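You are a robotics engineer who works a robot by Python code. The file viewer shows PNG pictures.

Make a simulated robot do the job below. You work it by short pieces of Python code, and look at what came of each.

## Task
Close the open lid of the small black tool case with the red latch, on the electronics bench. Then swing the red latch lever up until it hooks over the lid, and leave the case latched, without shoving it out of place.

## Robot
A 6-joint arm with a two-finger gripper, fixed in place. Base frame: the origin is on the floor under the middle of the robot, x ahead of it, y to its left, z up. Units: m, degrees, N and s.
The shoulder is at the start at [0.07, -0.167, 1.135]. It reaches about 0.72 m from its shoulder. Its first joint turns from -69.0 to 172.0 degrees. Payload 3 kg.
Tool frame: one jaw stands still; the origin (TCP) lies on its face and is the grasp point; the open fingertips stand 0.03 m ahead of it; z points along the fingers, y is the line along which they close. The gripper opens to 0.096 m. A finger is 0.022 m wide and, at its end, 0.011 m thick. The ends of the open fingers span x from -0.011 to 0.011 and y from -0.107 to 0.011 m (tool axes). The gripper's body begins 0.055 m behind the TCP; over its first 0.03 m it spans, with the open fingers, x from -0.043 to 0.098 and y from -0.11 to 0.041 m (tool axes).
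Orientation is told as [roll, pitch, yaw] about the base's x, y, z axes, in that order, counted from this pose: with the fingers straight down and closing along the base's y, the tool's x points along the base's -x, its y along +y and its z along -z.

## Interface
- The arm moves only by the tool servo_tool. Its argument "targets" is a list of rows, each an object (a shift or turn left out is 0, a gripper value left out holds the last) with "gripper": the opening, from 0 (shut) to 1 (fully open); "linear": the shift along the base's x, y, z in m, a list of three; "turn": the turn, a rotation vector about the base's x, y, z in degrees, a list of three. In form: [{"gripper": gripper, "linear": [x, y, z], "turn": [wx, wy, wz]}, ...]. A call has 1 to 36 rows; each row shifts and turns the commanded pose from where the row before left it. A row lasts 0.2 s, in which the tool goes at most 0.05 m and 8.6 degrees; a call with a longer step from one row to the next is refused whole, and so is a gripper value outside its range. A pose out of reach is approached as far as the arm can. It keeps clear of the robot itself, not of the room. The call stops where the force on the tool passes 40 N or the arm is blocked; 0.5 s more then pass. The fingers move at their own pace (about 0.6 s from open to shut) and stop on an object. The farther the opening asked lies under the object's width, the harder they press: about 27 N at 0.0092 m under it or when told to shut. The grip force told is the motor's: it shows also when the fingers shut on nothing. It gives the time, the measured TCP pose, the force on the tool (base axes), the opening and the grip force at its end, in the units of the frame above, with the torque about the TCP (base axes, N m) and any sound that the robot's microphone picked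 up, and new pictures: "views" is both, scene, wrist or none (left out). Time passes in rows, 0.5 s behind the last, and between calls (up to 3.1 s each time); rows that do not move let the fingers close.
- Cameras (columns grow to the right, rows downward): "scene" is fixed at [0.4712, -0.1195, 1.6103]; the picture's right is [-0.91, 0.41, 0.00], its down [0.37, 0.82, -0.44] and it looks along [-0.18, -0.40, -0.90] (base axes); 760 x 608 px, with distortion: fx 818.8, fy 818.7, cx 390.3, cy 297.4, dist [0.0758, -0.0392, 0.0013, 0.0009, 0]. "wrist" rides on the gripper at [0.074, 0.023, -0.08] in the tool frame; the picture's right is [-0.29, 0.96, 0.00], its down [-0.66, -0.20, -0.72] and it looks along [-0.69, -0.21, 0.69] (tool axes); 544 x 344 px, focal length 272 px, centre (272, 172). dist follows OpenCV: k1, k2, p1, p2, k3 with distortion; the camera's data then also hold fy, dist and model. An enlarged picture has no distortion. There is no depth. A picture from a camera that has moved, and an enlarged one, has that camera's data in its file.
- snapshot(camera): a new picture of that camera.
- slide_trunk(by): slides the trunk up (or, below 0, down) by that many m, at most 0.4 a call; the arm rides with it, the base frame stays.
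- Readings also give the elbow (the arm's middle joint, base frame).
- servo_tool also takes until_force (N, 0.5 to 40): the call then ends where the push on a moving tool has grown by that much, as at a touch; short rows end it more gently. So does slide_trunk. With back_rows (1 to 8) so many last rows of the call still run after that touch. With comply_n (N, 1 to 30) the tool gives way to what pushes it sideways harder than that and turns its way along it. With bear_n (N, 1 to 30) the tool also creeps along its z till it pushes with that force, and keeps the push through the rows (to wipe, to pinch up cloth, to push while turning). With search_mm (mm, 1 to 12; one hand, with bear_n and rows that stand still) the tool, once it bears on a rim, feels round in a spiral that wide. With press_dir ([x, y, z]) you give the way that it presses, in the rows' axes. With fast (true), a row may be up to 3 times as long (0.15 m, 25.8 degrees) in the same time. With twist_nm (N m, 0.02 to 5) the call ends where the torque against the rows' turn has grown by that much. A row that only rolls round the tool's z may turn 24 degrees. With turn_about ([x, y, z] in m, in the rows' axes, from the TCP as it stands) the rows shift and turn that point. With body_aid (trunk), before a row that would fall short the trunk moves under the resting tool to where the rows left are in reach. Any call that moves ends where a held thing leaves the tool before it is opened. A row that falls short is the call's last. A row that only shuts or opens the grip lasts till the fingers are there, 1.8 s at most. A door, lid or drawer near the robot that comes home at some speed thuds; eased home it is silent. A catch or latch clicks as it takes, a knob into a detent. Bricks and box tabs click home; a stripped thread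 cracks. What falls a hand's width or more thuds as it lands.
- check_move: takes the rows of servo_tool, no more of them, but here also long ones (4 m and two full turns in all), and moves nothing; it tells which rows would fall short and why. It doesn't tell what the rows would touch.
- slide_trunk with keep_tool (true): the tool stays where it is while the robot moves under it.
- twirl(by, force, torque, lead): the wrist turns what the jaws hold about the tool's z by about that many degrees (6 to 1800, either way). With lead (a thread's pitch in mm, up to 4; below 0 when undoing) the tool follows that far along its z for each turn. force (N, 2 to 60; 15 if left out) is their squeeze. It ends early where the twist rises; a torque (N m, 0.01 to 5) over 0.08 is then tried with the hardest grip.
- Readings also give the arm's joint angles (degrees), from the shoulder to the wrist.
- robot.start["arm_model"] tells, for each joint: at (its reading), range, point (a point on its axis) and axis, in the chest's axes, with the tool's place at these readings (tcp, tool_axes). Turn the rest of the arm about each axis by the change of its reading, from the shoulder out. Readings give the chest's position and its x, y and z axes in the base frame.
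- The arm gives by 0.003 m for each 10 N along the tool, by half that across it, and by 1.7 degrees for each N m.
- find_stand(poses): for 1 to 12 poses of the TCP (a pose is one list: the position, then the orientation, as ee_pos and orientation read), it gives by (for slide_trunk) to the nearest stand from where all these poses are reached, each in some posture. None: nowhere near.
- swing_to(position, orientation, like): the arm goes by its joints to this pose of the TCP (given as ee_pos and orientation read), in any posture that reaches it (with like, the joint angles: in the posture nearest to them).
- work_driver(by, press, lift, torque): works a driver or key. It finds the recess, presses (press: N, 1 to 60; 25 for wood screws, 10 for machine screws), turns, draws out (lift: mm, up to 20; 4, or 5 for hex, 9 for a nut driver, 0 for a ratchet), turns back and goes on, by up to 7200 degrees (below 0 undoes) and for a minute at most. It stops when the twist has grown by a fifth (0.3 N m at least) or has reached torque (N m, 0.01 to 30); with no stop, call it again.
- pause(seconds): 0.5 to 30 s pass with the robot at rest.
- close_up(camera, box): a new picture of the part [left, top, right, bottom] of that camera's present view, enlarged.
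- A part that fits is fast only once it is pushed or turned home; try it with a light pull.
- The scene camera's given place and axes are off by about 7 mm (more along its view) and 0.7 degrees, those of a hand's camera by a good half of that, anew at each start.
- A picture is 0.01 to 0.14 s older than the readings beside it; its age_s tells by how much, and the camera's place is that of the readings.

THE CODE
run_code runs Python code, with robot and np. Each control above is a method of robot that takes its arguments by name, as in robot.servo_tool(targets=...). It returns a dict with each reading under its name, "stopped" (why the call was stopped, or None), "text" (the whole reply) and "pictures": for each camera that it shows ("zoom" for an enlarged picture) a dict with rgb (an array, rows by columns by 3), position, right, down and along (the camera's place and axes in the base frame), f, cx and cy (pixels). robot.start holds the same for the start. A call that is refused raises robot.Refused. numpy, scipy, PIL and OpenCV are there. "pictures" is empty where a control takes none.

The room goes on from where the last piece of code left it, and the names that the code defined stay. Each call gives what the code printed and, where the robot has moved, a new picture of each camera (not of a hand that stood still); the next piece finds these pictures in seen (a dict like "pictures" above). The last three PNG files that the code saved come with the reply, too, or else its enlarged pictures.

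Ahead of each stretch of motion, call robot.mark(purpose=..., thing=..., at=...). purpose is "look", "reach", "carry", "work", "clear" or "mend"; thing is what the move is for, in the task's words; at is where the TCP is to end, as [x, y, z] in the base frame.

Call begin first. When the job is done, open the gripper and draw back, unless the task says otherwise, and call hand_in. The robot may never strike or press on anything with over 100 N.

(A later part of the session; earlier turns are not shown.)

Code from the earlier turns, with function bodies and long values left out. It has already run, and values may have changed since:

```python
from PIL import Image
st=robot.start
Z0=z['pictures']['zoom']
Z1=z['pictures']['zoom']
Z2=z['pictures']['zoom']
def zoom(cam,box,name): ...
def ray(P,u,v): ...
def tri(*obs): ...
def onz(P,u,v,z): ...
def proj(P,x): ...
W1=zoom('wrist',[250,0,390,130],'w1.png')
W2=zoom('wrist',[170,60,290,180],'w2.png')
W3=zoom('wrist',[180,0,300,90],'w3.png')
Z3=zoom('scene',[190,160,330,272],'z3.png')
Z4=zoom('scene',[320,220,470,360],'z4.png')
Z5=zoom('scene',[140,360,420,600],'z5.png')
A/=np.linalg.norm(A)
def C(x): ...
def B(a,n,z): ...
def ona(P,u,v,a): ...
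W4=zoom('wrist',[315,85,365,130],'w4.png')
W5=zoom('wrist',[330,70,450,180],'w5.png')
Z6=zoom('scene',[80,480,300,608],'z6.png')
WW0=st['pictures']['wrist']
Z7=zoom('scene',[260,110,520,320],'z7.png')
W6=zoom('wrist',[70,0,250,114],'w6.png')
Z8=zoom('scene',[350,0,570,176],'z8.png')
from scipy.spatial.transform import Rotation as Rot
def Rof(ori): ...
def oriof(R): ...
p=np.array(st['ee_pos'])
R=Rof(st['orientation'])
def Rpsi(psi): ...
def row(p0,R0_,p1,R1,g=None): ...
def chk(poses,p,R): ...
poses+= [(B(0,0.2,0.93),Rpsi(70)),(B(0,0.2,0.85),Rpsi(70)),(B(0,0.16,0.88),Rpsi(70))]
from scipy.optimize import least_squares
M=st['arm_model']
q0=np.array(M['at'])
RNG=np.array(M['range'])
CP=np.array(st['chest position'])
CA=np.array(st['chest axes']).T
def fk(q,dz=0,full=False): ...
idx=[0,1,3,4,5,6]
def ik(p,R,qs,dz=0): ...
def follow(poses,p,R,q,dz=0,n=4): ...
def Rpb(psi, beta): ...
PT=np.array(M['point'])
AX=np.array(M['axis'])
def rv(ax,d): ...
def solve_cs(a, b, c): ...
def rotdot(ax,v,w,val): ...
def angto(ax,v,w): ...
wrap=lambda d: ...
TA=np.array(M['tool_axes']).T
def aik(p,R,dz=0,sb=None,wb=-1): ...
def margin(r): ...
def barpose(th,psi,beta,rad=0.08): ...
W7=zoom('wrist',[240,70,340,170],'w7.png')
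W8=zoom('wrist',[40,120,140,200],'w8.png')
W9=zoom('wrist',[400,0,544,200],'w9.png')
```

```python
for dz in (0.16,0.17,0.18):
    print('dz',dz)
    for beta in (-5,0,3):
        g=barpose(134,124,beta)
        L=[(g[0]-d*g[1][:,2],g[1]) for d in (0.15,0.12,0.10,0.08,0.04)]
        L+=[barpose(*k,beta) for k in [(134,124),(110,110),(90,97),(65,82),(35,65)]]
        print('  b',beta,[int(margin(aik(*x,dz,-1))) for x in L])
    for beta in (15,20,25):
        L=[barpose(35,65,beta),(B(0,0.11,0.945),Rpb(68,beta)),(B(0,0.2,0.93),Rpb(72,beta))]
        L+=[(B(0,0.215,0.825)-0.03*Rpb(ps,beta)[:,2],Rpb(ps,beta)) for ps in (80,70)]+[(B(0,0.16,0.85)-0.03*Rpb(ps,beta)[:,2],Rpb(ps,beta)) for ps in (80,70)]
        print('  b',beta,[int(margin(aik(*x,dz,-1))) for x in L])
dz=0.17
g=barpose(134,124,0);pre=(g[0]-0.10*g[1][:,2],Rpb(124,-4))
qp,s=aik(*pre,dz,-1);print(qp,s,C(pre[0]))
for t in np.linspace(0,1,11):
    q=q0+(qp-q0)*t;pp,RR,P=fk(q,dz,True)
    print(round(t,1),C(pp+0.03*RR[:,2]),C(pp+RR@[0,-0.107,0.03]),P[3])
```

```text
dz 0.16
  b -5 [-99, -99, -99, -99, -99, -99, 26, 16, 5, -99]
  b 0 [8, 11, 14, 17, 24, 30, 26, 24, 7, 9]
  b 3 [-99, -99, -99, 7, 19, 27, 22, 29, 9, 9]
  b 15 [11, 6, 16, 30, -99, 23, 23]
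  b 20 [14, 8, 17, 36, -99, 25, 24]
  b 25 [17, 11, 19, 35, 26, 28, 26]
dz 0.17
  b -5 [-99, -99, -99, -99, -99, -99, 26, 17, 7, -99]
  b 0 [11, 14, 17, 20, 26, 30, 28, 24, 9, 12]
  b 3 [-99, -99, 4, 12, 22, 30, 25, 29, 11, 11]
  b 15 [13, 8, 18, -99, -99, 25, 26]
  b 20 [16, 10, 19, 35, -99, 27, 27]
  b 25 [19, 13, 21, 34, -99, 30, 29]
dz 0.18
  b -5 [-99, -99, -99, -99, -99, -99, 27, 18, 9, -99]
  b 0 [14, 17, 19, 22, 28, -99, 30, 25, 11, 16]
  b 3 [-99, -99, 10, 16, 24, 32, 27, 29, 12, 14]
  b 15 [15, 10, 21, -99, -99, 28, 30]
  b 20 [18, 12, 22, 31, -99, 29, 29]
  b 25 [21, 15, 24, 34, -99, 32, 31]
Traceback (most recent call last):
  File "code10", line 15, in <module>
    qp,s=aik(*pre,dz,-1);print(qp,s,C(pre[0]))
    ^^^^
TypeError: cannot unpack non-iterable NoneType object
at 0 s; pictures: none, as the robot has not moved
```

```python
e=PT[3]-PT[1];fa=PT[5]-PT[3]
s=rotdot(AX[3],fa,e,0);qstr=q0[3]+np.degrees(s[0]);print('straight at',qstr)
def mg(r):
    if r is None:return None
    return (int(margin(r)),int(r[0][3]-qstr))
for dz in (0.15,0.16,0.17):
  for psi in (120,124):
    for beta in (0,3,6):
        g=barpose(134,psi,beta)
        L=[(g[0]-d*g[1][:,2],g[1]) for d in (0.13,0.10,0.07,0.04,0)]
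        L+=[barpose(*k,beta) for k in [(110,110),(90,97),(65,82),(35,65)]]
        print(dz,psi,'b',beta,[mg(aik(*x,dz,-1)) for x in L])
dz=0.16
g=barpose(134,122,0);pre=(g[0]-0.11*g[1][:,2],Rpb(122,0))
qp,s=aik(*pre,dz,-1);print(qp,s,C(pre[0]))
for t in np.linspace(0,1,11):
    q=q0+(qp-q0)*t;pp,RR,P=fk(q,dz,True)
    print(round(t,1),C(pp+0.03*RR[:,2]),C(pp+RR@[0,-0.107,0.03]),P[3])
```

```text
straight at 22.554691434891055
0.15 120 b 0 [None, None, (12, 35), (19, 33), (27, 29), (24, 47), (23, 54), (6, 52), (7, 30)]
0.15 120 b 3 [None, None, None, (12, 41), (24, 36), (20, 52), (28, 59), (8, 56), (6, 37)]
0.15 120 b 6 [None, None, None, None, (20, 42), (15, 57), (26, 63), (10, 61), (6, 43)]
0.15 124 b 0 [(6, 25), (11, 27), (16, 28), (21, 27), (28, 22), (24, 47), (23, 54), (6, 52), (7, 30)]
0.15 124 b 3 [None, None, (6, 37), (16, 35), (25, 31), (20, 52), (28, 59), (8, 56), (6, 37)]
0.15 124 b 6 [None, None, None, (8, 42), (22, 37), (15, 57), (26, 63), (10, 61), (6, 43)]
0.16 120 b 0 [None, (7, 34), (15, 33), (21, 31), (29, 25), (26, 45), (24, 53), (7, 50), (9, 26)]
0.16 120 b 3 [None, None, None, (16, 39), (26, 33), (22, 50), (29, 58), (9, 55), (9, 34)]
0.16 120 b 6 [None, None, None, (8, 45), (23, 39), (18, 55), (28, 62), (11, 59), (9, 40)]
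0.16 124 b 0 [(10, 23), (14, 25), (19, 25), (24, 23), (30, 17), (26, 45), (24, 53), (7, 50), (9, 26)]
0.16 124 b 3 [None, None, (11, 35), (19, 33), (27, 27), (22, 50), (29, 58), (9, 55), (9, 34)]
0.16 124 b 6 [None, None, None, (13, 40), (25, 34), (18, 55), (28, 62), (11, 59), (9, 40)]
0.17 120 b 0 [None, (11, 32), (18, 31), (24, 28), (31, 21), (28, 43), (24, 51), (9, 48), (12, 22)]
0.17 120 b 3 [None, None, (9, 40), (19, 36), (28, 30), (25, 48), (29, 56), (11, 53), (11, 31)]
0.17 120 b 6 [None, None, None, (13, 43), (25, 37), (21, 53), (30, 60), (13, 58), (11, 37)]
0.17 124 b 0 [(13, 21), (17, 22), (21, 22), (26, 19), (30, 10), (28, 43), (24, 51), (9, 48), (12, 22)]
0.17 124 b 3 [None, (4, 34), (15, 33), (22, 30), (30, 23), (25, 48), (29, 56), (11, 53), (11, 31)]
0.17 124 b 6 [None, None, (3, 41), (17, 38), (27, 31), (21, 53), (30, 60), (13, 58), (11, 37)]
[-15.0324  84.056    0.      52.6407 127.9195 -73.8273  -3.4461] 9.1293341518721 [-0.     -0.1245  1.0118]
0.0 [-0.1099 -0.0162  1.2795] [-0.0347 -0.0923  1.2796] [ 0.0492 -0.4125  1.3904]
0.1 [-0.0943 -0.0037  1.258 ] [-0.0211 -0.0808  1.2458] [ 0.0613 -0.4165  1.3812]
0.2 [-0.0787  0.0056  1.2347] [-0.0093 -0.0724  1.2112] [ 0.0719 -0.42    1.3707]
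0.3 [-0.0632  0.0112  1.2093] [ 0.0006 -0.0678  1.1758] [ 0.0809 -0.423   1.3589]
0.4 [-0.0481  0.0124  1.1817] [ 0.0088 -0.0678  1.1397] [ 0.0881 -0.4254  1.3462]
0.5 [-0.0338  0.0086  1.1518] [ 0.0151 -0.073   1.1028] [ 0.0934 -0.4272  1.3327]
0.6 [-0.0211 -0.0009  1.1196] [ 0.0189 -0.084   1.0654] [ 0.0967 -0.4285  1.3186]
0.7 [-0.0107 -0.0166  1.0854] [ 0.0198 -0.1014  1.0278] [ 0.0979 -0.4292  1.3044]
0.8 [-0.0034 -0.0389  1.0498] [ 0.0171 -0.1256  0.9906] [ 0.0972 -0.4294  1.2901]
0.9 [-0.0005 -0.068   1.0137] [ 0.0099 -0.1568  0.9548] [ 0.0944 -0.429   1.276 ]
1.0 [-0.0027 -0.1042  0.9782] [-0.0027 -0.1949  0.9215] [ 0.0897 -0.428   1.2624]
at 0 s; pictures: none, as the robot has not moved
```

```python
dz=0.16
g=barpose(134,124,0);pre=(g[0]-0.11*g[1][:,2],Rpb(124,0))
qp,s=aik(*pre,dz,-1)
print(robot.find_stand(poses=[list(map(float,np.r_[x[0],oriof(x[1])])) for x in (pre,barpose(134,123,3),barpose(35,65,10),(B(0,0.205,0.825)-0.03*Rpb(78,20)[:,2],Rpb(78,20)))])['text'])
robot.mark(purpose='reach',thing='lid of the black tool case (its handle)',at=list(map(float,g[0])))
r=robot.slide_trunk(by=dz);print(r['text'])
r=robot.swing_to(position=list(map(float,pre[0])),orientation=list(map(float,oriof(pre[1]))),like=list(map(float,qp)));print(r['text'])
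```

```text
by: None
time_s: 2.4
ee_pos: [0.3018, -0.4233, 1.3071]
orientation: [-0.1, 0.0, -0.1]
force: [0.7, 0.2, -0.3]
wrist_torque: [0.01, -0.03, 0.02]
finger_gap: 0.096
grasp_force: 0.1
joint angles: [29.2, 110.5, 0.0, 107.5, 118.1, -111.9, 17.6]
elbow: [0.0502, -0.4129, 1.3867]
trunk travel left (down, up): [-0.872, 0.068]
chest position: [0.0006, -0.0035, 1.294]
chest axes: [[1.0, 0.0, -0.0001], [0.0, 1.0, 0.003], [0.0001, -0.003, 1.0]]
time_s: 4.4
ee_pos: [0.302, -0.577, 1.0093]
orientation: [33.9, 0.2, -44.5]
force: [0.2, -1.0, 0.3]
wrist_torque: [-0.02, -0.04, 0.01]
finger_gap: 0.096
grasp_force: 0.2
joint angles: [-7.5, 81.3, 0.0, 48.1, 123.0, -79.4, -4.6]
elbow: [0.0911, -0.4266, 1.2542]
trunk travel left (down, up): [-0.872, 0.068]
chest position: [0.0005, -0.0038, 1.2943]
chest axes: [[1.0, 0.0, 0.0], [0.0, 1.0, 0.0033], [0.0, -0.0033, 1.0]]
at 4 s; pictures: scene, wrist
```

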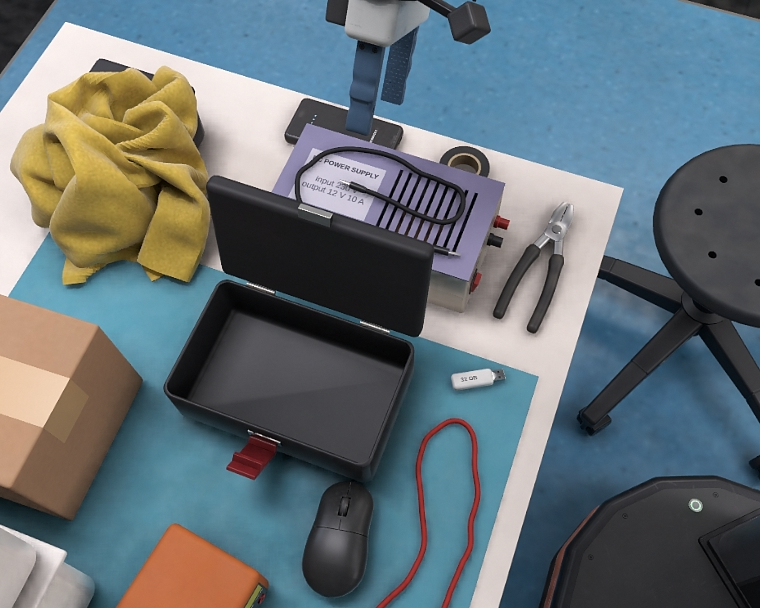

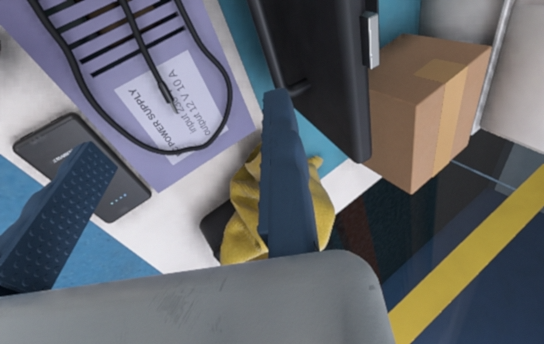

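```python
r1=r
V1=zoom('wrist',[230,0,400,108],'v1.png')
V2=zoom('wrist',[60,40,300,192],'v2.png')
S1=zoom('scene',[320,30,460,142],'s1.png')
def bright(P,name,gam=0.55,sc=2):
    im=(255*(P['rgb']/255.)**gam).astype('uint8');I=Image.fromarray(im);I.resize((I.width*sc,I.height*sc),Image.BICUBIC).save(name)
bright(V1,'v1.png');bright(V2,'v2.png',1)
p=np.array(r['ee_pos']);R=Rof(r['orientation'])
poses=[barpose(*k) for k in [(134,123,3),(110,110,4),(90,97,6),(65,82,8),(35,65,10)]]
poses+=[(B(0,0.11,0.945),Rpb(68,15)),(B(0,0.2,0.93),Rpb(74,20)),(B(0,0.21,0.825)-0.03*Rpb(78,20)[:,2],Rpb(78,20)),(B(0,0.16,0.85)-0.03*Rpb(78,20)[:,2],Rpb(78,20))]
print(chk(poses,p,R))
```

```text
every row is in reach
at 4 s; pictures: scene, wrist, s1.png, v1.png, v2.png
```

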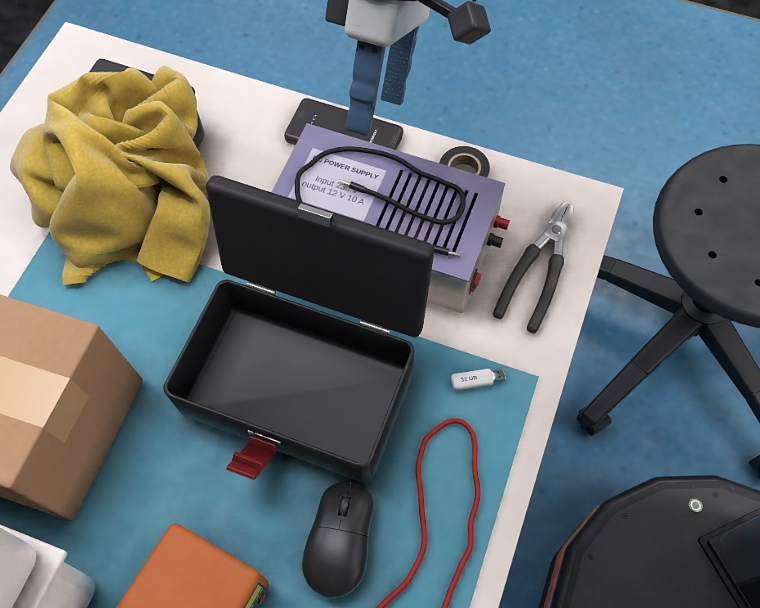

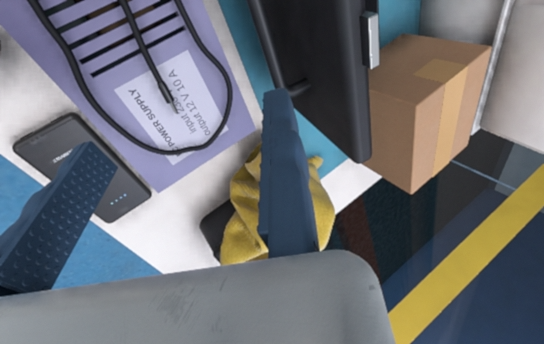

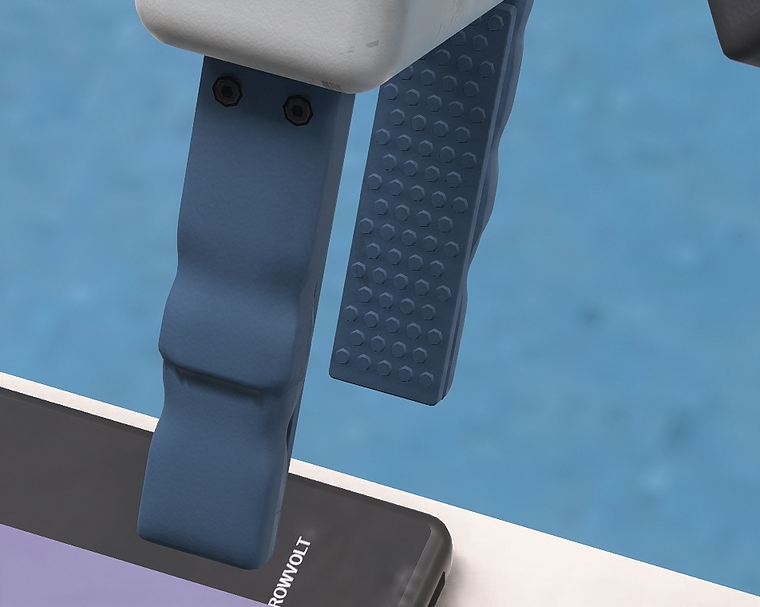

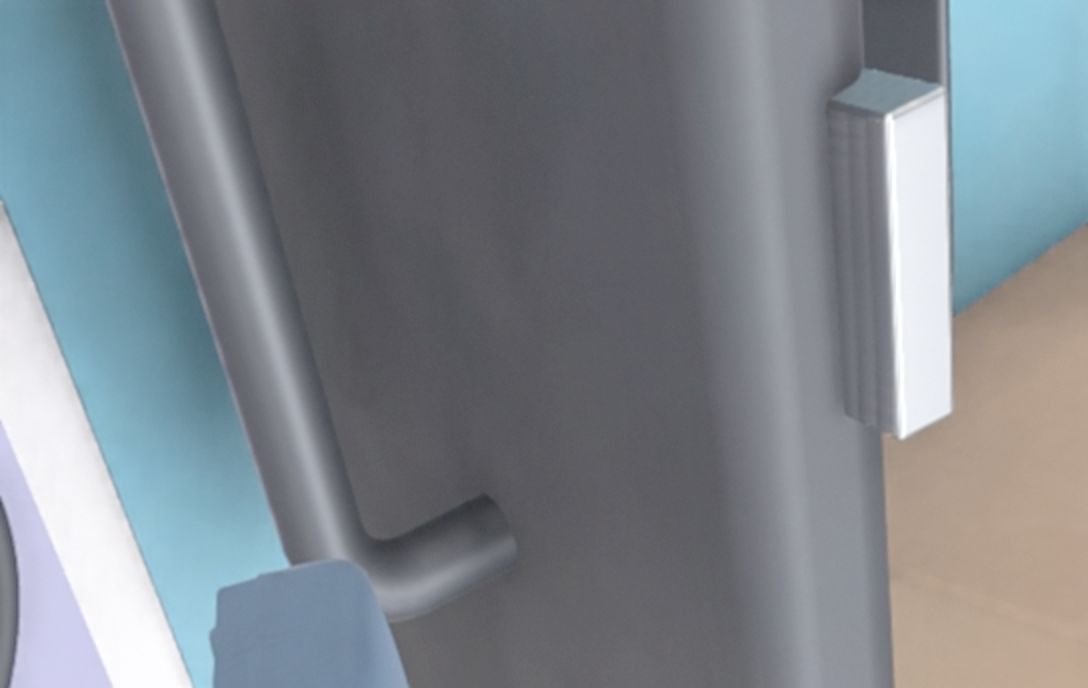

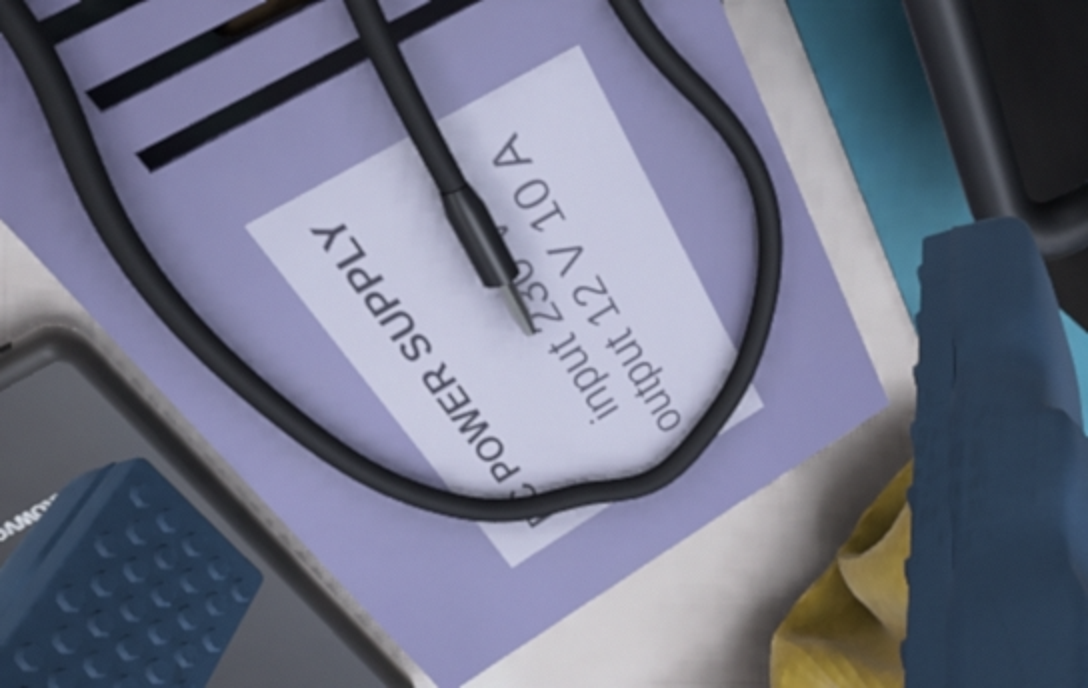

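```python
POSE={}
def tag(P,rd): P['tool']=(np.array(rd['ee_pos']),Rof(rd['orientation']));return P
for P in (W1,W2,W3,W4,W5,W6,W7,W8,W9,Z2,WW0): tag(P,st);P['cam']='w'
for P in (V1,V2): tag(P,r1);P['cam']='w'
for P in (Z0,Z1,Z3,Z4,Z5,Z6,Z7,Z8): tag(P,st);P['cam']='s'
tag(S1,r1);S1['cam']='s'
def cor(P,x):
    e=x[:6] if P['cam']=='s' else x[6:12]
    Mx=np.column_stack([P['right'],P['down'],P['along']])
    M2=Mx@Rot.from_rotvec(e[3:]).as_matrix()
    Q=dict(P);Q['position']=P['position']+Mx@e[:3];Q['right'],Q['down'],Q['along']=M2.T;return Q
OB={
'lab1':[(Z7,370,175),(W6,162,8),(V2,122.3,112.8)],
'lab2':[(Z7,157,109),(W6,139,192),(V2,256.3,283.8)],
'lab3':[(W6,327,90),(V2,289.3,22.3)],
'lab4':[(W6,285,254),(V2,381.3,202.8)],
'ps2':[(W6,333,304),(V2,443.8,201.3)],
'ps1':[(Z7,139,39),(W6,71,199)],
'plug':[(Z7,236,203),(W6,222,140),(V2,266,166)],
'k_nb':[(Z7,214,297),(W2,243,123),(V1,445,58)],
'k_nf':[(Z7,208,311),(W2,256,129),(V1,472,44.3)],
'k_fb':[(Z7,122,269),(W2,216,184),(V1,450,219)],
'k_ff':[(Z7,114,282),(W2,229,190),(V1,475.3,206.3)],
'h1':[(Z4,356,484),(W3,402,69)],
'h2':[(Z4,230,446),(W3,362,153)],
'h3':[(Z0,335,248),(W2,291,98)],
'h4':[(Z0,287,233),(W2,271,141)],
'lt_n':[(Z1,349,486),(W4,352,196)],
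'lt_f':[(Z1,171,418),(W4,269,290)],
'hk_nf':[(Z1,393,402),(W4,299,163)],
'hk_nb':[(Z1,400,393),(W4,289,152)],
'hk_ff':[(Z1,213,339),(W4,216,261)],
'hk_fb':[(Z1,224,326),(W4,206,250)],
'hk_fbase':[(Z1,204,380),(W4,233,258)],
}
FO=[(W8,277,90,[.011,-.0965,.03]),(W8,393,207,[-.011,-.0965,.03]),(S1,437,406,[.011,-.0965,.03]),(S1,329,377,[-.011,-.0965,.03]),(W7,181,76,[.011,.0005,.03]),(Z8,289,557,[-.011,.0005,.03])]
def rres(Q,u,v,X,s0):
    o,d=ray(Q,u,v);w=X-o;dist=w@d;e=w-d*dist
    s=np.hypot(s0,dist*1.2/Q['f']);return e/s
def BA():
    keys=list(OB)
    x0=np.r_[np.zeros(12),np.concatenate([tri(*OB[k])[0] for k in keys])]
    sig=np.r_[.004,.004,.007,[np.radians(.45)]*3,.0025,.0025,.004,[np.radians(.27)]*3]
    def f(x):
        out=[x[:12]/sig];cache={}
        def gc(P):
            if id(P) not in cache:cache[id(P)]=cor(P,x)
            return cache[id(P)]
        for i,k in enumerate(keys):
            for P,u,v in OB[k]:out.append(rres(gc(P),u,v,x[12+3*i:15+3*i],0.0004))
        for P,u,v,t in FO:out.append(rres(gc(P),u,v,P['tool'][0]+P['tool'][1]@t,0.001))
        return np.concatenate(out)
    s=least_squares(f,x0,x_scale=0.001,loss='soft_l1')
    print('cost',s.cost,'max',np.abs(s.fun).max(),s.x[:12]/sig)
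    return s.x[:12],{k:s.x[12+3*i:15+3*i] for i,k in enumerate(keys)},s
XC,PTS,sol=BA()
for k in PTS:print(k,C(PTS[k]))
print(sol.fun[-18:])
```

```text
cost 7.399196596862772 max 1.8772153992373037 [-0.1346  1.0556  1.2787 -0.8437 -1.8772  0.6876  0.6119  1.6608  0.3187  0.1953 -0.2127 -0.2025]
lab1 [ 0.0019 -0.1735  0.8337]
lab2 [ 0.0919 -0.1741  0.8339]
lab3 [ 0.0019 -0.1036  0.8344]
lab4 [ 0.0932 -0.1039  0.8322]
ps2 [ 0.1118 -0.0743  0.8325]
ps1 [ 0.1127 -0.2044  0.832 ]
plug [ 0.0446 -0.1412  0.838 ]
k_nb [-0.0038 -0.0279  0.9684]
k_nf [-0.0041 -0.0223  0.9693]
k_fb [ 0.0277 -0.0279  0.968 ]
k_ff [ 0.0277 -0.0221  0.9692]
h1 [-0.0685  0.0061  0.8247]
h2 [-0.0362  0.0065  0.8232]
h3 [0.0616 0.0051 0.8234]
h4 [0.0938 0.0055 0.8233]
lt_n [-0.0018  0.1908  0.8271]
lt_f [0.0279 0.1906 0.8264]
hk_nf [-0.002   0.1763  0.8242]
hk_nb [-0.0018  0.1742  0.8213]
hk_ff [0.0285 0.1766 0.8228]
hk_fb [0.0283 0.1739 0.8207]
hk_fbase [0.0282 0.1822 0.8185]
[-0.3606 -0.135  -0.0516  0.2667  0.1984 -0.0161  0.0192  0.0728 -0.0601  0.1357 -0.2622  0.1576  0.0882  0.6165 -0.076   0.2531 -0.1371  0.0013]
at 4 s; pictures: none, as the robot has not moved
```

```python
H=(PTS['h1']+PTS['h2']+PTS['h3']+PTS['h4'])/4;zh=H[2]
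c=lambda P:cor(P,XC)
pa=onz(c(Z4),356,484,zh);pb=onz(c(Z0),287,233,zh)
A=(pb-pa);A/=np.linalg.norm(A);N=np.array([-A[1],A[0],0]);print(H,A,np.degrees(np.arctan2(A[1],A[0])))
for k in PTS:
    if k[0] in 'khl' and 'lab' not in k:print(k,C(PTS[k]))
def line2d(*obs):
    Am=[];b=[]
    for P,u,v in obs:
        o,d=ray(c(P),u,v);o2=C(o)[1:];d2=np.array([d@N,d[2]]);d2/=np.linalg.norm(d2);nn=np.array([-d2[1],d2[0]]);Am.append(nn);b.append(nn@o2)
    Am=np.array(Am);x=np.linalg.lstsq(Am,np.array(b),rcond=None)[0];return x,Am@x-b
bar,e=line2d((V1,80.5,0),(V1,159,260),(W3,117,343),(W3,177,180),(W6,390,270))
print('bar',bar,e)
print('edges',line2d((V1,54,0),(V1,144,280),(W3,100,340),(W3,165,160))[0],line2d((V1,107.5,0),(V1,181,260),(W3,135,344),(W3,195,180))[0])
rad=np.hypot(bar[0],bar[1]-zh);th0=np.degrees(np.arctan2(bar[1]-zh,bar[0]));print(rad,th0)
print('bend',C(tri((c(V1),188,294),(c(W6),388,298))[0]))
for a in(0.045,0.048,0.05):print('post foot',C(ona(c(V1),248,262,a)))
print('rim')
for (u,v) in [(146,415),(200,443),(300,478),(400,514),(490,547),(520,490),(560,390),(245,228),(200,305),(400,278)]:
    print(C(onz(c(Z0),u,v,zh-0.001)))
print('front rim',line2d((Z1,0,38),(Z1,380,178),(Z1,759,318),(W4,250,0),(W4,0,330),(V1,471,20)))
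print('lid side edge',[C(ona(c(Z4),u,v,-0.113)) for u,v in[(546,160),(500,470)]],[C(ona(c(Z3),u,v,0.113)) for u,v in[(90,160),(174,580)]])
for nm,(u,v) in dict(tiptop=(349,487),tipbot=(345,503),hooktf=(393,402),hooktb=(400,394),hookbf=(384,446),kn1=(480,290),kn2=(491,280),knb=(472,332),pb=(481,340)).items():
    print(nm,C(ona(c(Z1),u,v,-0.0145)))
```

```text
[ 0.4033 -0.4891  0.8237] [ 0.7129 -0.7013  0.    ] -44.52939265198485
k_nb [-0.0166 -0.0337  0.9684]
k_nf [-0.0168 -0.0281  0.9693]
k_fb [ 0.015  -0.0338  0.968 ]
k_ff [ 0.0149 -0.028   0.9692]
h1 [-0.0812  0.0005  0.8247]
h2 [-0.0489  0.0008  0.8232]
h3 [ 0.0489 -0.0008  0.8234]
h4 [ 0.0811 -0.0004  0.8233]
lt_n [-0.0141  0.185   0.8271]
lt_f [0.0156 0.1848 0.8264]
hk_nf [-0.0143  0.1706  0.8242]
hk_nb [-0.0141  0.1684  0.8213]
hk_ff [0.0162 0.1708 0.8228]
hk_fb [0.0159 0.168  0.8207]
hk_fbase [0.0159 0.1763 0.8185]
bar [-0.058  0.884] [-0.0002  0.0002 -0.0001 -0.0004  0.0005]
edges [-0.0634  0.882 ] [-0.0522  0.8857]
0.08368965359744125 133.86055579616675
bend [ 0.0448 -0.055   0.8881]
post foot [ 0.045  -0.0359  0.8937]
post foot [ 0.048 -0.033  0.889]
post foot [ 0.05   -0.031   0.8859]
rim
[0.1084 0.1348 0.8227]
[0.0714 0.1393 0.8227]
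[0.0089 0.1385 0.8227]
[-0.0523  0.1382  0.8227]
[-0.1062  0.1383  0.8227]
[-0.1103  0.1023  0.8227]
[-0.1111  0.0385  0.8227]
[0.1066 0.0053 0.8227]
[0.1098 0.0614 0.8227]
[0.0039 0.0041 0.8227]
front rim (array([0.1383, 0.8193]), array([ 0.0003,  0.0001, -0.0001, -0.0005, -0.    ,  0.0004]))
lid side edge [array([-0.113 , -0.0342,  0.9455]), array([-0.113 , -0.0119,  0.8312])] [array([ 0.113 , -0.0294,  0.9465]), array([ 0.113 , -0.0082,  0.8271])]
tiptop [-0.0145  0.1854  0.8288]
tipbot [-0.0145  0.1875  0.8271]
hooktf [-0.0145  0.1707  0.8252]
hooktb [-0.0145  0.1689  0.8233]
hookbf [-0.0145  0.1763  0.8193]
kn1 [-0.0145  0.1458  0.8033]
kn2 [-0.0145  0.1429  0.7993]
knb [-0.0145  0.1511  0.797 ]
pb [-0.0145  0.1503  0.7893]
at 4 s; pictures: none, as the robot has not moved
```

```python
def barpose(th,psi,beta,yo=0.007,zo=0.018):
    b=B(0,rad*np.cos(np.radians(th)),zh+rad*np.sin(np.radians(th)));Rr=Rpb(psi,beta);return b-zo*Rr[:,2]+yo*Rr[:,1],Rr
CUR=[np.array(r['ee_pos']),Rof(r['orientation'])]
def mkrows(poses,gs=None):
    p,R=CUR;rows=[]
    for i,(p1,R1) in enumerate(poses):
        rows.append(row(p,R,p1,R1,None if gs is None else (gs[i] if hasattr(gs,'__len__') else gs)));p,R=p1,R1
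    return rows
def go(poses,gs=None,**kw):
    r=robot.servo_tool(targets=mkrows(poses,gs),**kw)
    CUR[0]=np.array(r['ee_pos']);CUR[1]=Rof(r['orientation'])
    print(r['text']);F=np.array(r['force'])
    print('tcp',C(CUR[0]),'err',CUR[0]-poses[-1][0],'F(a,n,z)',F@A,F@N,F[2]);return r
def lerp(a,b,ts):
    w=Rot.from_matrix(b[1]@a[1].T).as_rotvec()
    return [(a[0]+(b[0]-a[0])*t,Rot.from_rotvec(w*t).as_matrix()@a[1]) for t in ts]
def ease(n): t=np.arange(1,n+1)/n;return (1-np.cos(np.pi*t))/2
g=barpose(th0,124,4,yo=0.009)
near=(g[0]-0.028*g[1][:,2],Rpb(124,3))
print([mg(aik(*x,0.158,-1)) for x in [near,g]+[barpose(*k) for k in [(110,110,6),(90,98,8),(65,84,10),(33,65,14)]]])
print(chk([near,g]+[barpose(*k) for k in [(110,110,6),(90,98,8),(65,84,10),(33,65,14)]],*CUR))
robot.mark(purpose='reach',thing='lid of the black tool case (its handle)',at=list(map(float,g[0])))
r2=go(lerp(CUR,near,ease(6)),0.33)
V3=zoom('wrist',[200,0,400,126],'v3.png');bright(V3,'v3.png');tag(V3,r2);V3['cam']='w'
print([2*proj(c(V3),B(a,*bar)) for a in(-0.01,0,0.02,0.04)])
```

```text
[(28, 21), (32, 17), (28, 48), (33, 57), (18, 56), (19, 38)]
every row is in reach
time_s: 6.9
ee_pos: [0.3446, -0.5391, 0.9269]
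orientation: [34.4, -2.5, -46.5]
force: [0.4, -0.5, 0.4]
wrist_torque: [0.0, -0.03, -0.03]
finger_gap: 0.0321
grasp_force: 0.0
joint angles: [2.6, 65.1, 0.0, 52.1, 103.5, -70.7, 0.7]
elbow: [0.102, -0.4057, 1.1853]
joints allow a turn about the tool's z of: [170.0, -170.0]
trunk travel left (down, up): [-0.872, 0.068]
chest position: [0.0003, -0.0037, 1.2943]
chest axes: [[1.0, 0.0, 0.0001], [0.0, 1.0, 0.0032], [-0.0001, -0.0032, 1.0]]
tcp [-0.0068 -0.0768  0.9269] err [-0.003   0.0021 -0.0002] F(a,n,z) 0.6357938502037023 -0.07593536753813818 0.4
[array([256.2895, 477.4996]), array([292.6436, 561.9605]), array([355.606, 708.24 ]), array([408.2388, 830.521 ])]
at 7 s; pictures: scene, wrist, v3.png
```

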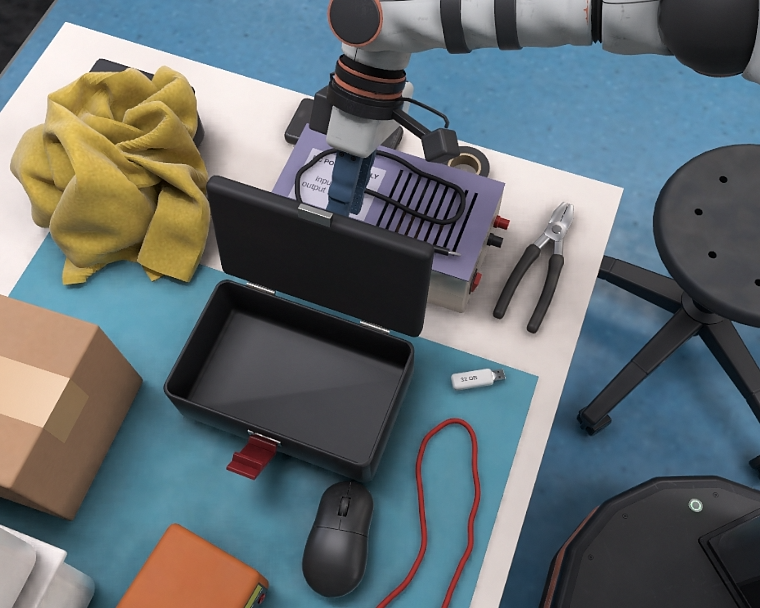

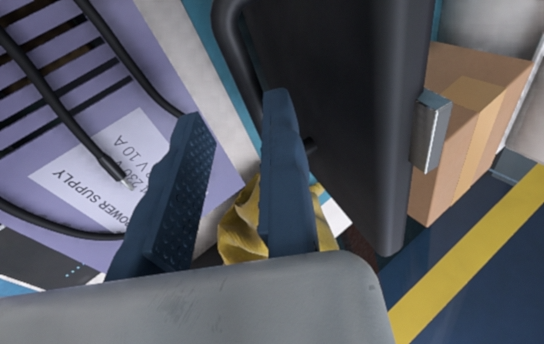

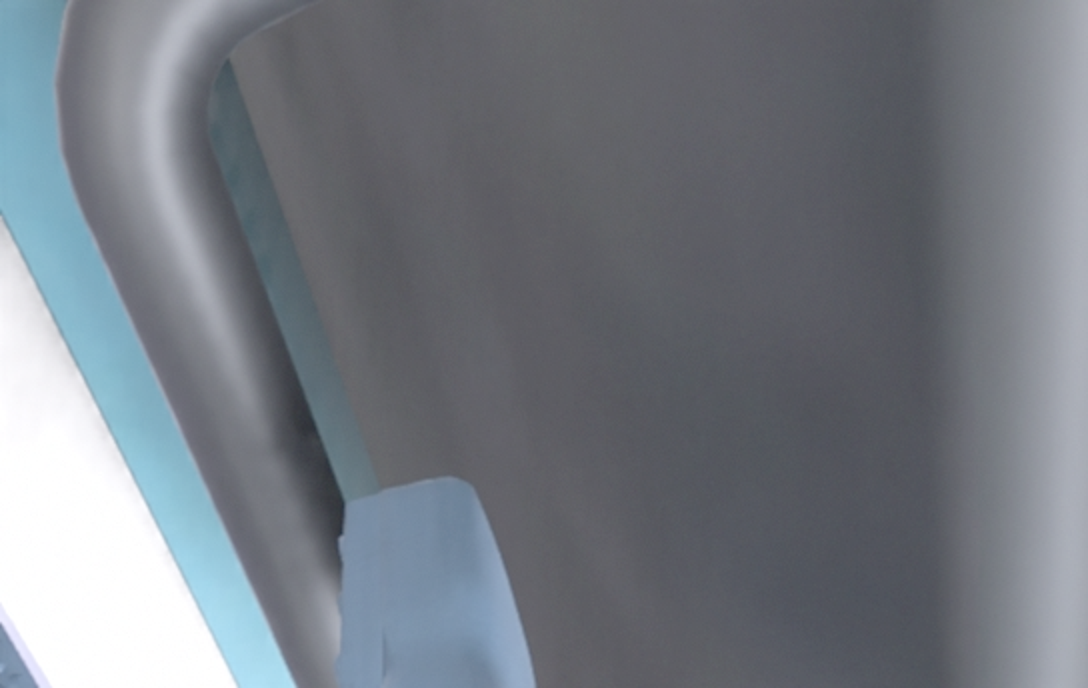

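```python
print(pre[0],r1['ee_pos'])
V4=zoom('wrist',[370,80,510,180],'v4.png');bright(V4,'v4.png',0.8);tag(V4,r2);V4['cam']='w'
V5=zoom('wrist',[10,90,260,248],'v5.png');bright(V5,'v5.png',1);tag(V5,r2);V5['cam']='w'
for k in ('k_nb','k_nf','k_fb','k_ff'):print(k,2*proj(c(V4),PTS[k]))
for k in ('lab1','lab3','ps2','plug'):print(k,2*proj(c(V5),PTS[k]))
print(V3['position'],V4['position'])
s=robot.snapshot(camera='wrist');print(s['text'],list(s))
```

```text
[ 0.3    -0.5756  1.0093] [0.302, -0.577, 1.0093]
k_nb [505.3073 212.1252]
k_nf [606.9269 147.6804]
k_fb [423.4985 639.7303]
k_ff [509.8268 589.3101]
lab1 [ 71.3252 375.4663]
lab3 [554.7803  74.9769]
ps2 [1015.6025  409.2248]
plug [528.3146 432.9951]
[ 0.2726 -0.5002  1.0042] [ 0.2726 -0.5002  1.0042]
taken ['stopped', 'text', 'taken', 'pictures']
at 7 s; pictures: v4.png, v5.png
```

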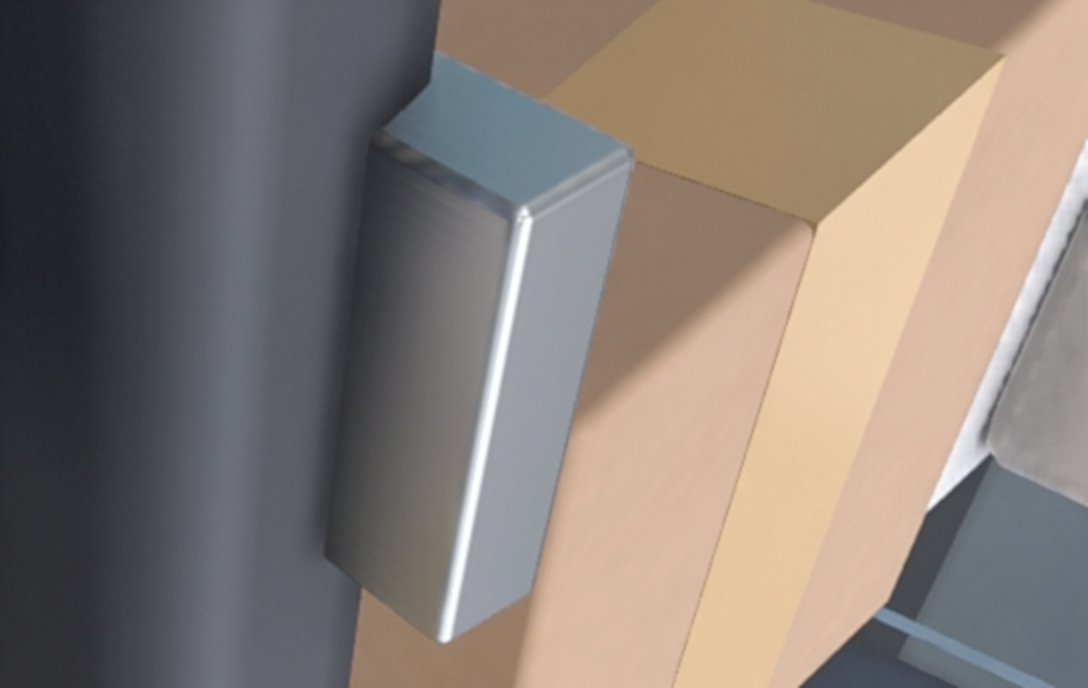

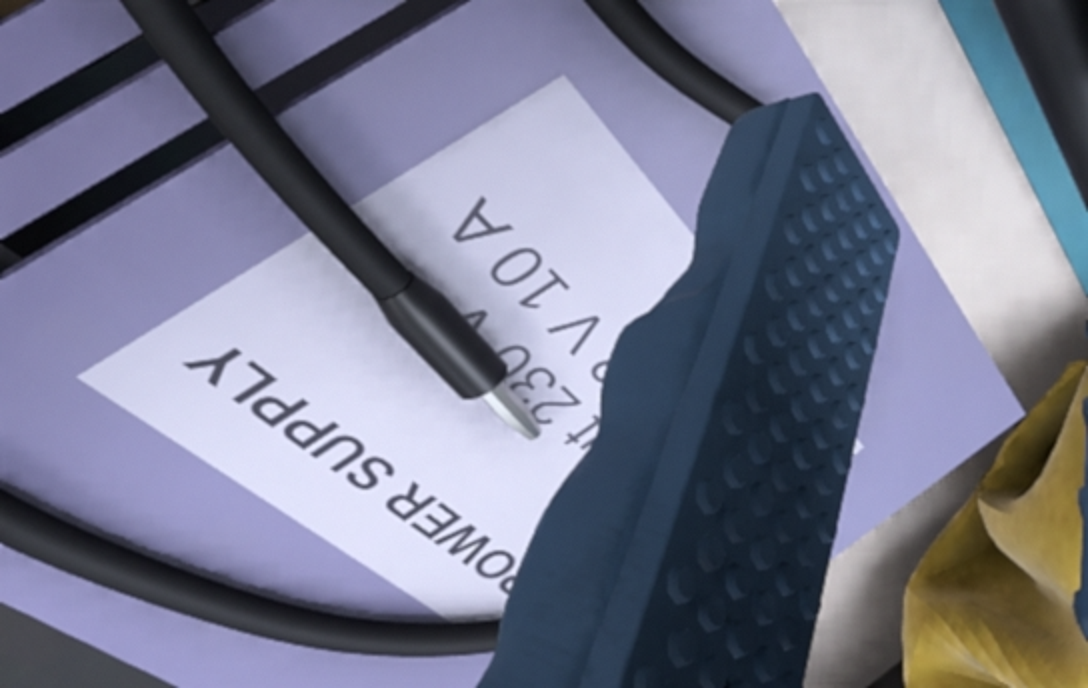

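```python
for k,uv in dict(k_nb=(522,213),k_nf=(631,152),k_fb=(445,641),k_ff=(531,590)).items():OB[k].append((V4,uv[0]/2,uv[1]/2))
for k,uv in dict(lab1=(77,376),lab3=(564,75),ps2=(1024,413),plug=(536,434),lab4=(864,448)).items():OB[k].append((V5,uv[0]/2,uv[1]/2))
XC,PTS,sol=BA()
H=(PTS['h1']+PTS['h2']+PTS['h3']+PTS['h4'])/4;zh=H[2]
pa=onz(c(Z4),356,484,zh);pb=onz(c(Z0),287,233,zh)
A=(pb-pa);A/=np.linalg.norm(A);N=np.array([-A[1],A[0],0]);print(H,A)
bar,e=line2d((V1,80.5,0),(V1,159,260),(W3,117,343),(W3,177,180),(W6,390,270),(V3,134,238.5),(V3,90,125))
rad=np.hypot(bar[0],bar[1]-zh);th0=np.degrees(np.arctan2(bar[1]-zh,bar[0]));print(bar,e,rad,th0)
for k in ('k_nb','k_nf','lt_n','lt_f'):print(k,C(PTS[k]))
assert abs(rad-0.0837)<0.004 and abs(th0-134)<3
g=barpose(th0,124,4,yo=0.0085)
robot.mark(purpose='reach',thing='lid of the black tool case (its handle)',at=list(map(float,g[0])))
g2=barpose(th0,124,4,yo=0.007)
r3=go(lerp(CUR,g,[0.3,0.6,0.85,1])+[g2,g2],[0.30,0.26,0.22,0.19,0.138,0.138],until_force=6)
V6=zoom('wrist',[180,20,380,146],'v6.png');bright(V6,'v6.png');tag(V6,r3);V6['cam']='w'
print([2*proj(c(V6),B(a,*bar)) for a in(-0.03,-0.02,-0.01)])
```

```text
cost 13.512716018276596 max 1.9424591073536253 [-0.0903  0.5205  1.4297 -1.175  -1.9425  0.8955  0.1374  1.5965  0.4363  0.0764  0.0803  0.5834]
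[ 0.4034 -0.4892  0.8238] [ 0.712  -0.7022  0.    ]
[-0.058   0.8838] [ 0.0003  0.0007  0.0001 -0.0003  0.0006 -0.0003 -0.0009] 0.08343384354040007 134.03235477536813
k_nb [-0.0165 -0.0342  0.968 ]
k_nf [-0.0167 -0.0286  0.9692]
lt_n [-0.0141  0.1848  0.8278]
lt_f [0.0156 0.1845 0.8272]
time_s: 8.6
ee_pos: [0.3597, -0.5329, 0.9031]
orientation: [34.0, -3.5, -46.5]
force: [0.1, 0.5, 0.0]
wrist_torque: [-0.02, 0.02, 0.01]
finger_gap: 0.0126
grasp_force: 0.1
joint angles: [12.2, 58.0, 0.0, 44.9, 92.8, -71.8, -2.1]
elbow: [0.1237, -0.389, 1.1653]
joints allow a turn about the tool's z of: [170.0, -170.0]
trunk travel left (down, up): [-0.872, 0.068]
chest position: [0.0006, -0.0034, 1.2943]
chest axes: [[1.0, 0.0, -0.0001], [0.0, 1.0, 0.0029], [0.0001, -0.0029, 1.0]]
tcp [-0.0004 -0.0618  0.9031] err [ 0.0009 -0.0003  0.0005] F(a,n,z) -0.27990315409033484 0.4262091321526115 0.0
[array([250.7929, 257.1587]), array([307.5451, 380.4434]), array([356.9957, 487.8665])]
at 9 s; pictures: scene, wrist, v6.png
```

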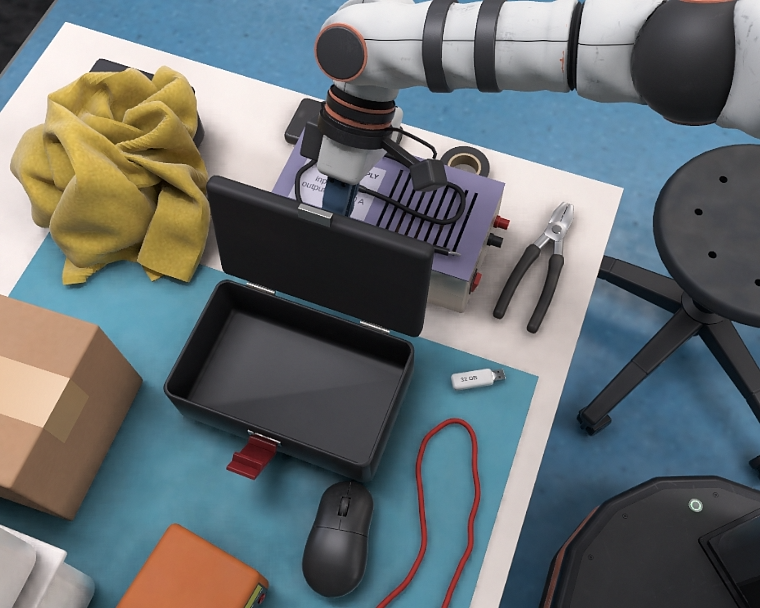

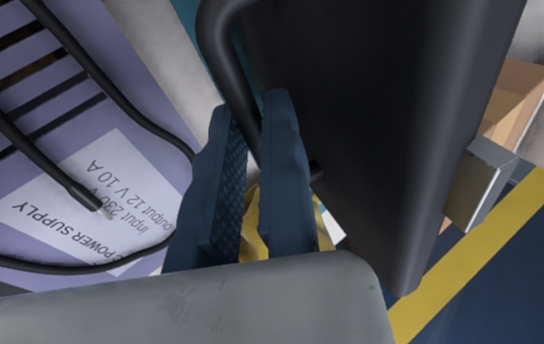

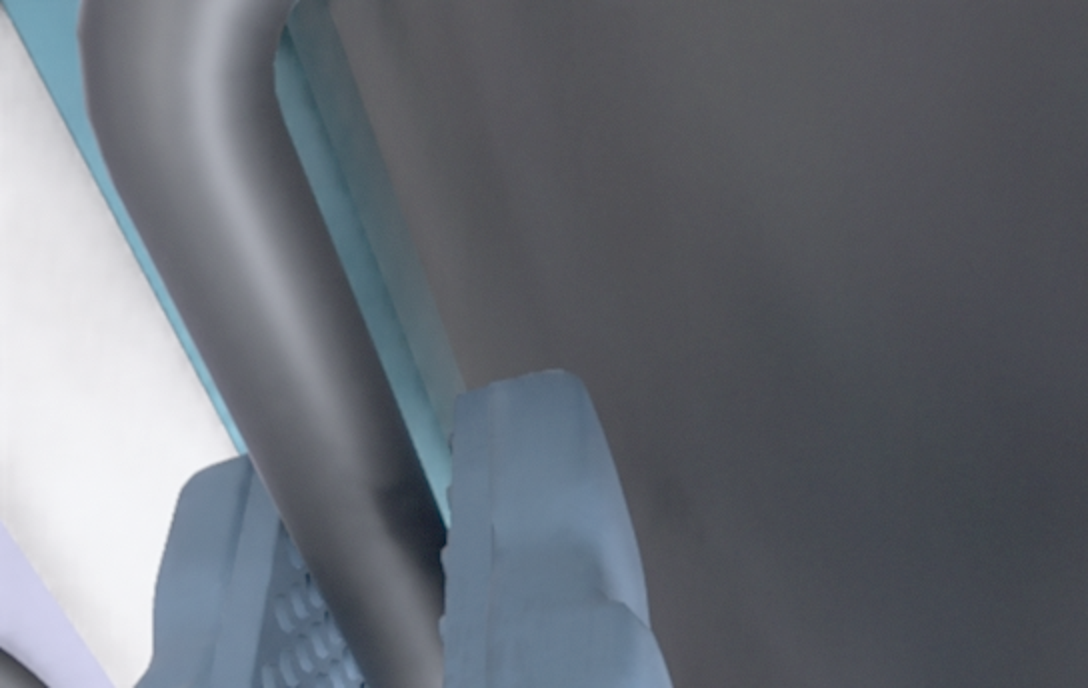

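```python
def arc(th):
    t=(th0-th)/101;return barpose(th,124-59*t,4+10*t,yo=0.0063)
robot.mark(purpose='work',thing='lid of the black tool case',at=list(map(float,arc(33)[0])))
r4=go([arc(t) for t in (132,129,125,121,118)],until_force=4)
def casecheck(name='cc.png'):
    z=zoom('scene',[140,150,460,500],name)
    import cv2
    out=[]
    for (x0,y0,x1,y1) in [(135,385,200,460),(465,510,530,570),(280,478,352,520)]:
        t=Z0['rgb'][y0:y1,x0:x1];m=cv2.matchTemplate(z['rgb'],t,cv2.TM_CCOEFF_NORMED);_,s,_,l=cv2.minMaxLoc(m);out.append((l[0]-x0,l[1]-y0,round(s,2)))
    print(out);return z
_=casecheck()
```

```text
time_s: 10.2
ee_pos: [0.373, -0.5176, 0.917]
orientation: [24.4, -5.1, -47.1]
force: [0.9, 0.0, 0.3]
wrist_torque: [-0.03, 0.02, -0.03]
finger_gap: 0.0131
grasp_force: 0.2
joint angles: [-1.1, 62.3, 0.0, 68.3, 85.6, -64.5, 19.7]
elbow: [0.0949, -0.3986, 1.1739]
joints allow a turn about the tool's z of: [150.0, -190.0]
trunk travel left (down, up): [-0.872, 0.068]
chest position: [0.0005, -0.0037, 1.2943]
chest axes: [[1.0, 0.0, 0.0], [0.0, 1.0, 0.0032], [0.0, -0.0032, 1.0]]
tcp [-0.0017 -0.0416  0.917 ] err [-0.0005 -0.0005  0.0006] F(a,n,z) 0.640780098463635 0.6319816970553297 0.3
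[(0, 0, 1.0), (0, 0, 0.99), (0, 0, 1.0)]
at 10 s; pictures: scene, wrist, cc.png
```

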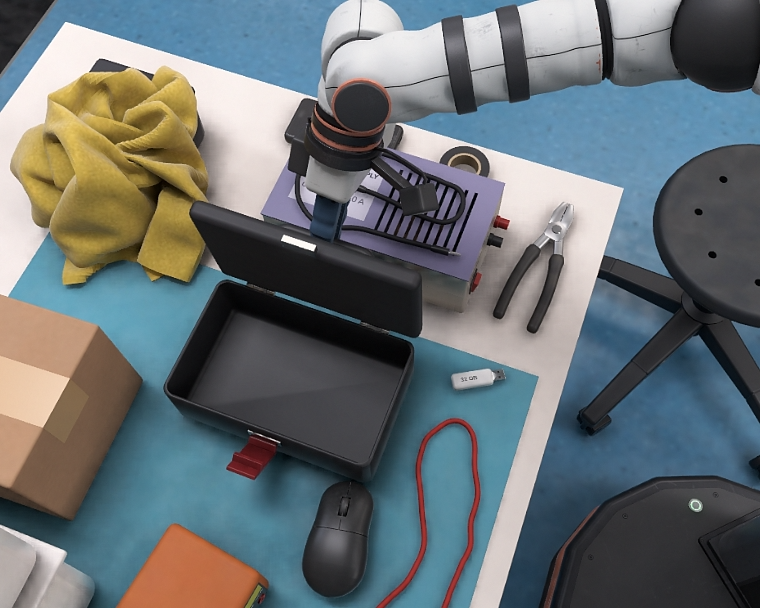

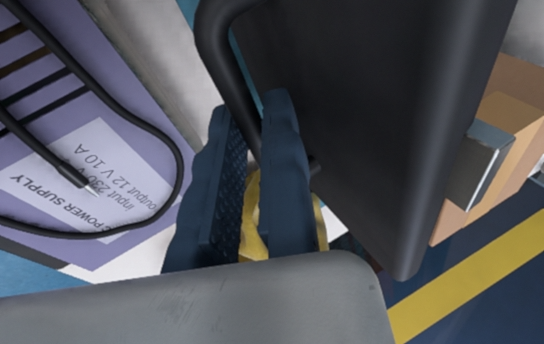

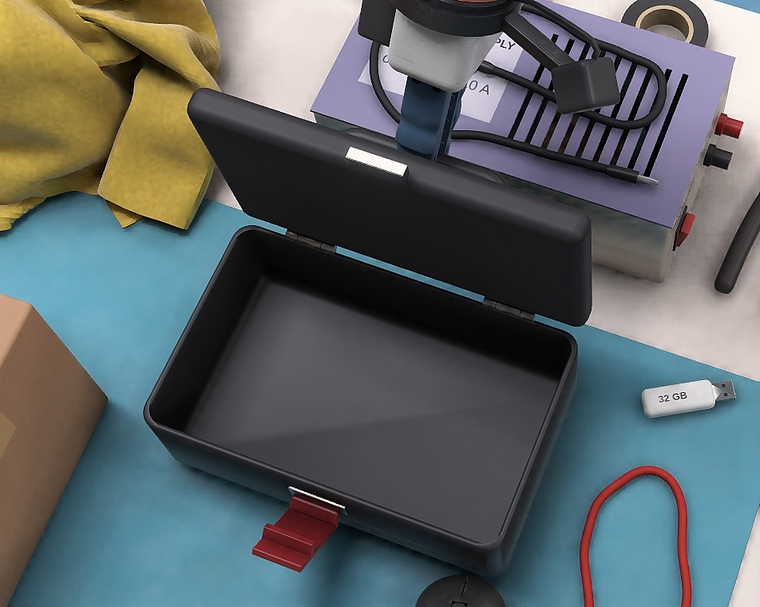

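```python
ths=[115]+list(range(110,44,-5))+[41,38,36,34.5,33.5]
ps=[arc(t) for t in ths]
t=robot.check_move(targets=mkrows(ps))['text'];print(t);assert 'every row' in t
robot.mark(purpose='work',thing='lid of the black tool case',at=list(map(float,ps[-1][0])))
r5=go(ps,until_force=5)
Zc=casecheck()
V7=zoom('wrist',[180,0,544,230],'v7.png');bright(V7,'v7.png',0.7);tag(V7,r5);V7['cam']='w'
```

```text
every row is in reach
time_s: 16.6
ee_pos: [0.4587, -0.4261, 0.8829]
orientation: [-25.1, -12.9, -38.7]
force: [2.0, 0.6, -0.5]
wrist_torque: [0.02, -0.02, 0.02]
finger_gap: 0.0131
grasp_force: 0.1
joint angles: [34.6, 14.8, 0.0, 43.3, -16.1, -81.3, 35.7]
elbow: [0.2362, -0.2361, 1.1006]
joints allow a turn about the tool's z of: [130.0, -200.0]
trunk travel left (down, up): [-0.872, 0.068]
chest position: [0.0021, -0.0036, 1.2948]
chest axes: [[1.0, 0.0, -0.0013], [0.0, 1.0, 0.002], [0.0013, -0.002, 1.0]]
tcp [-0.0049  0.0837  0.8829] err [ 0.0003  0.0012 -0.0002] F(a,n,z) 1.0026346429934125 1.831590503543156 -0.5
[(251, -4, 0.76), (-167, -313, 0.69), (-62, -285, 0.26)]
at 17 s; pictures: scene, wrist, cc.png, v7.png
```

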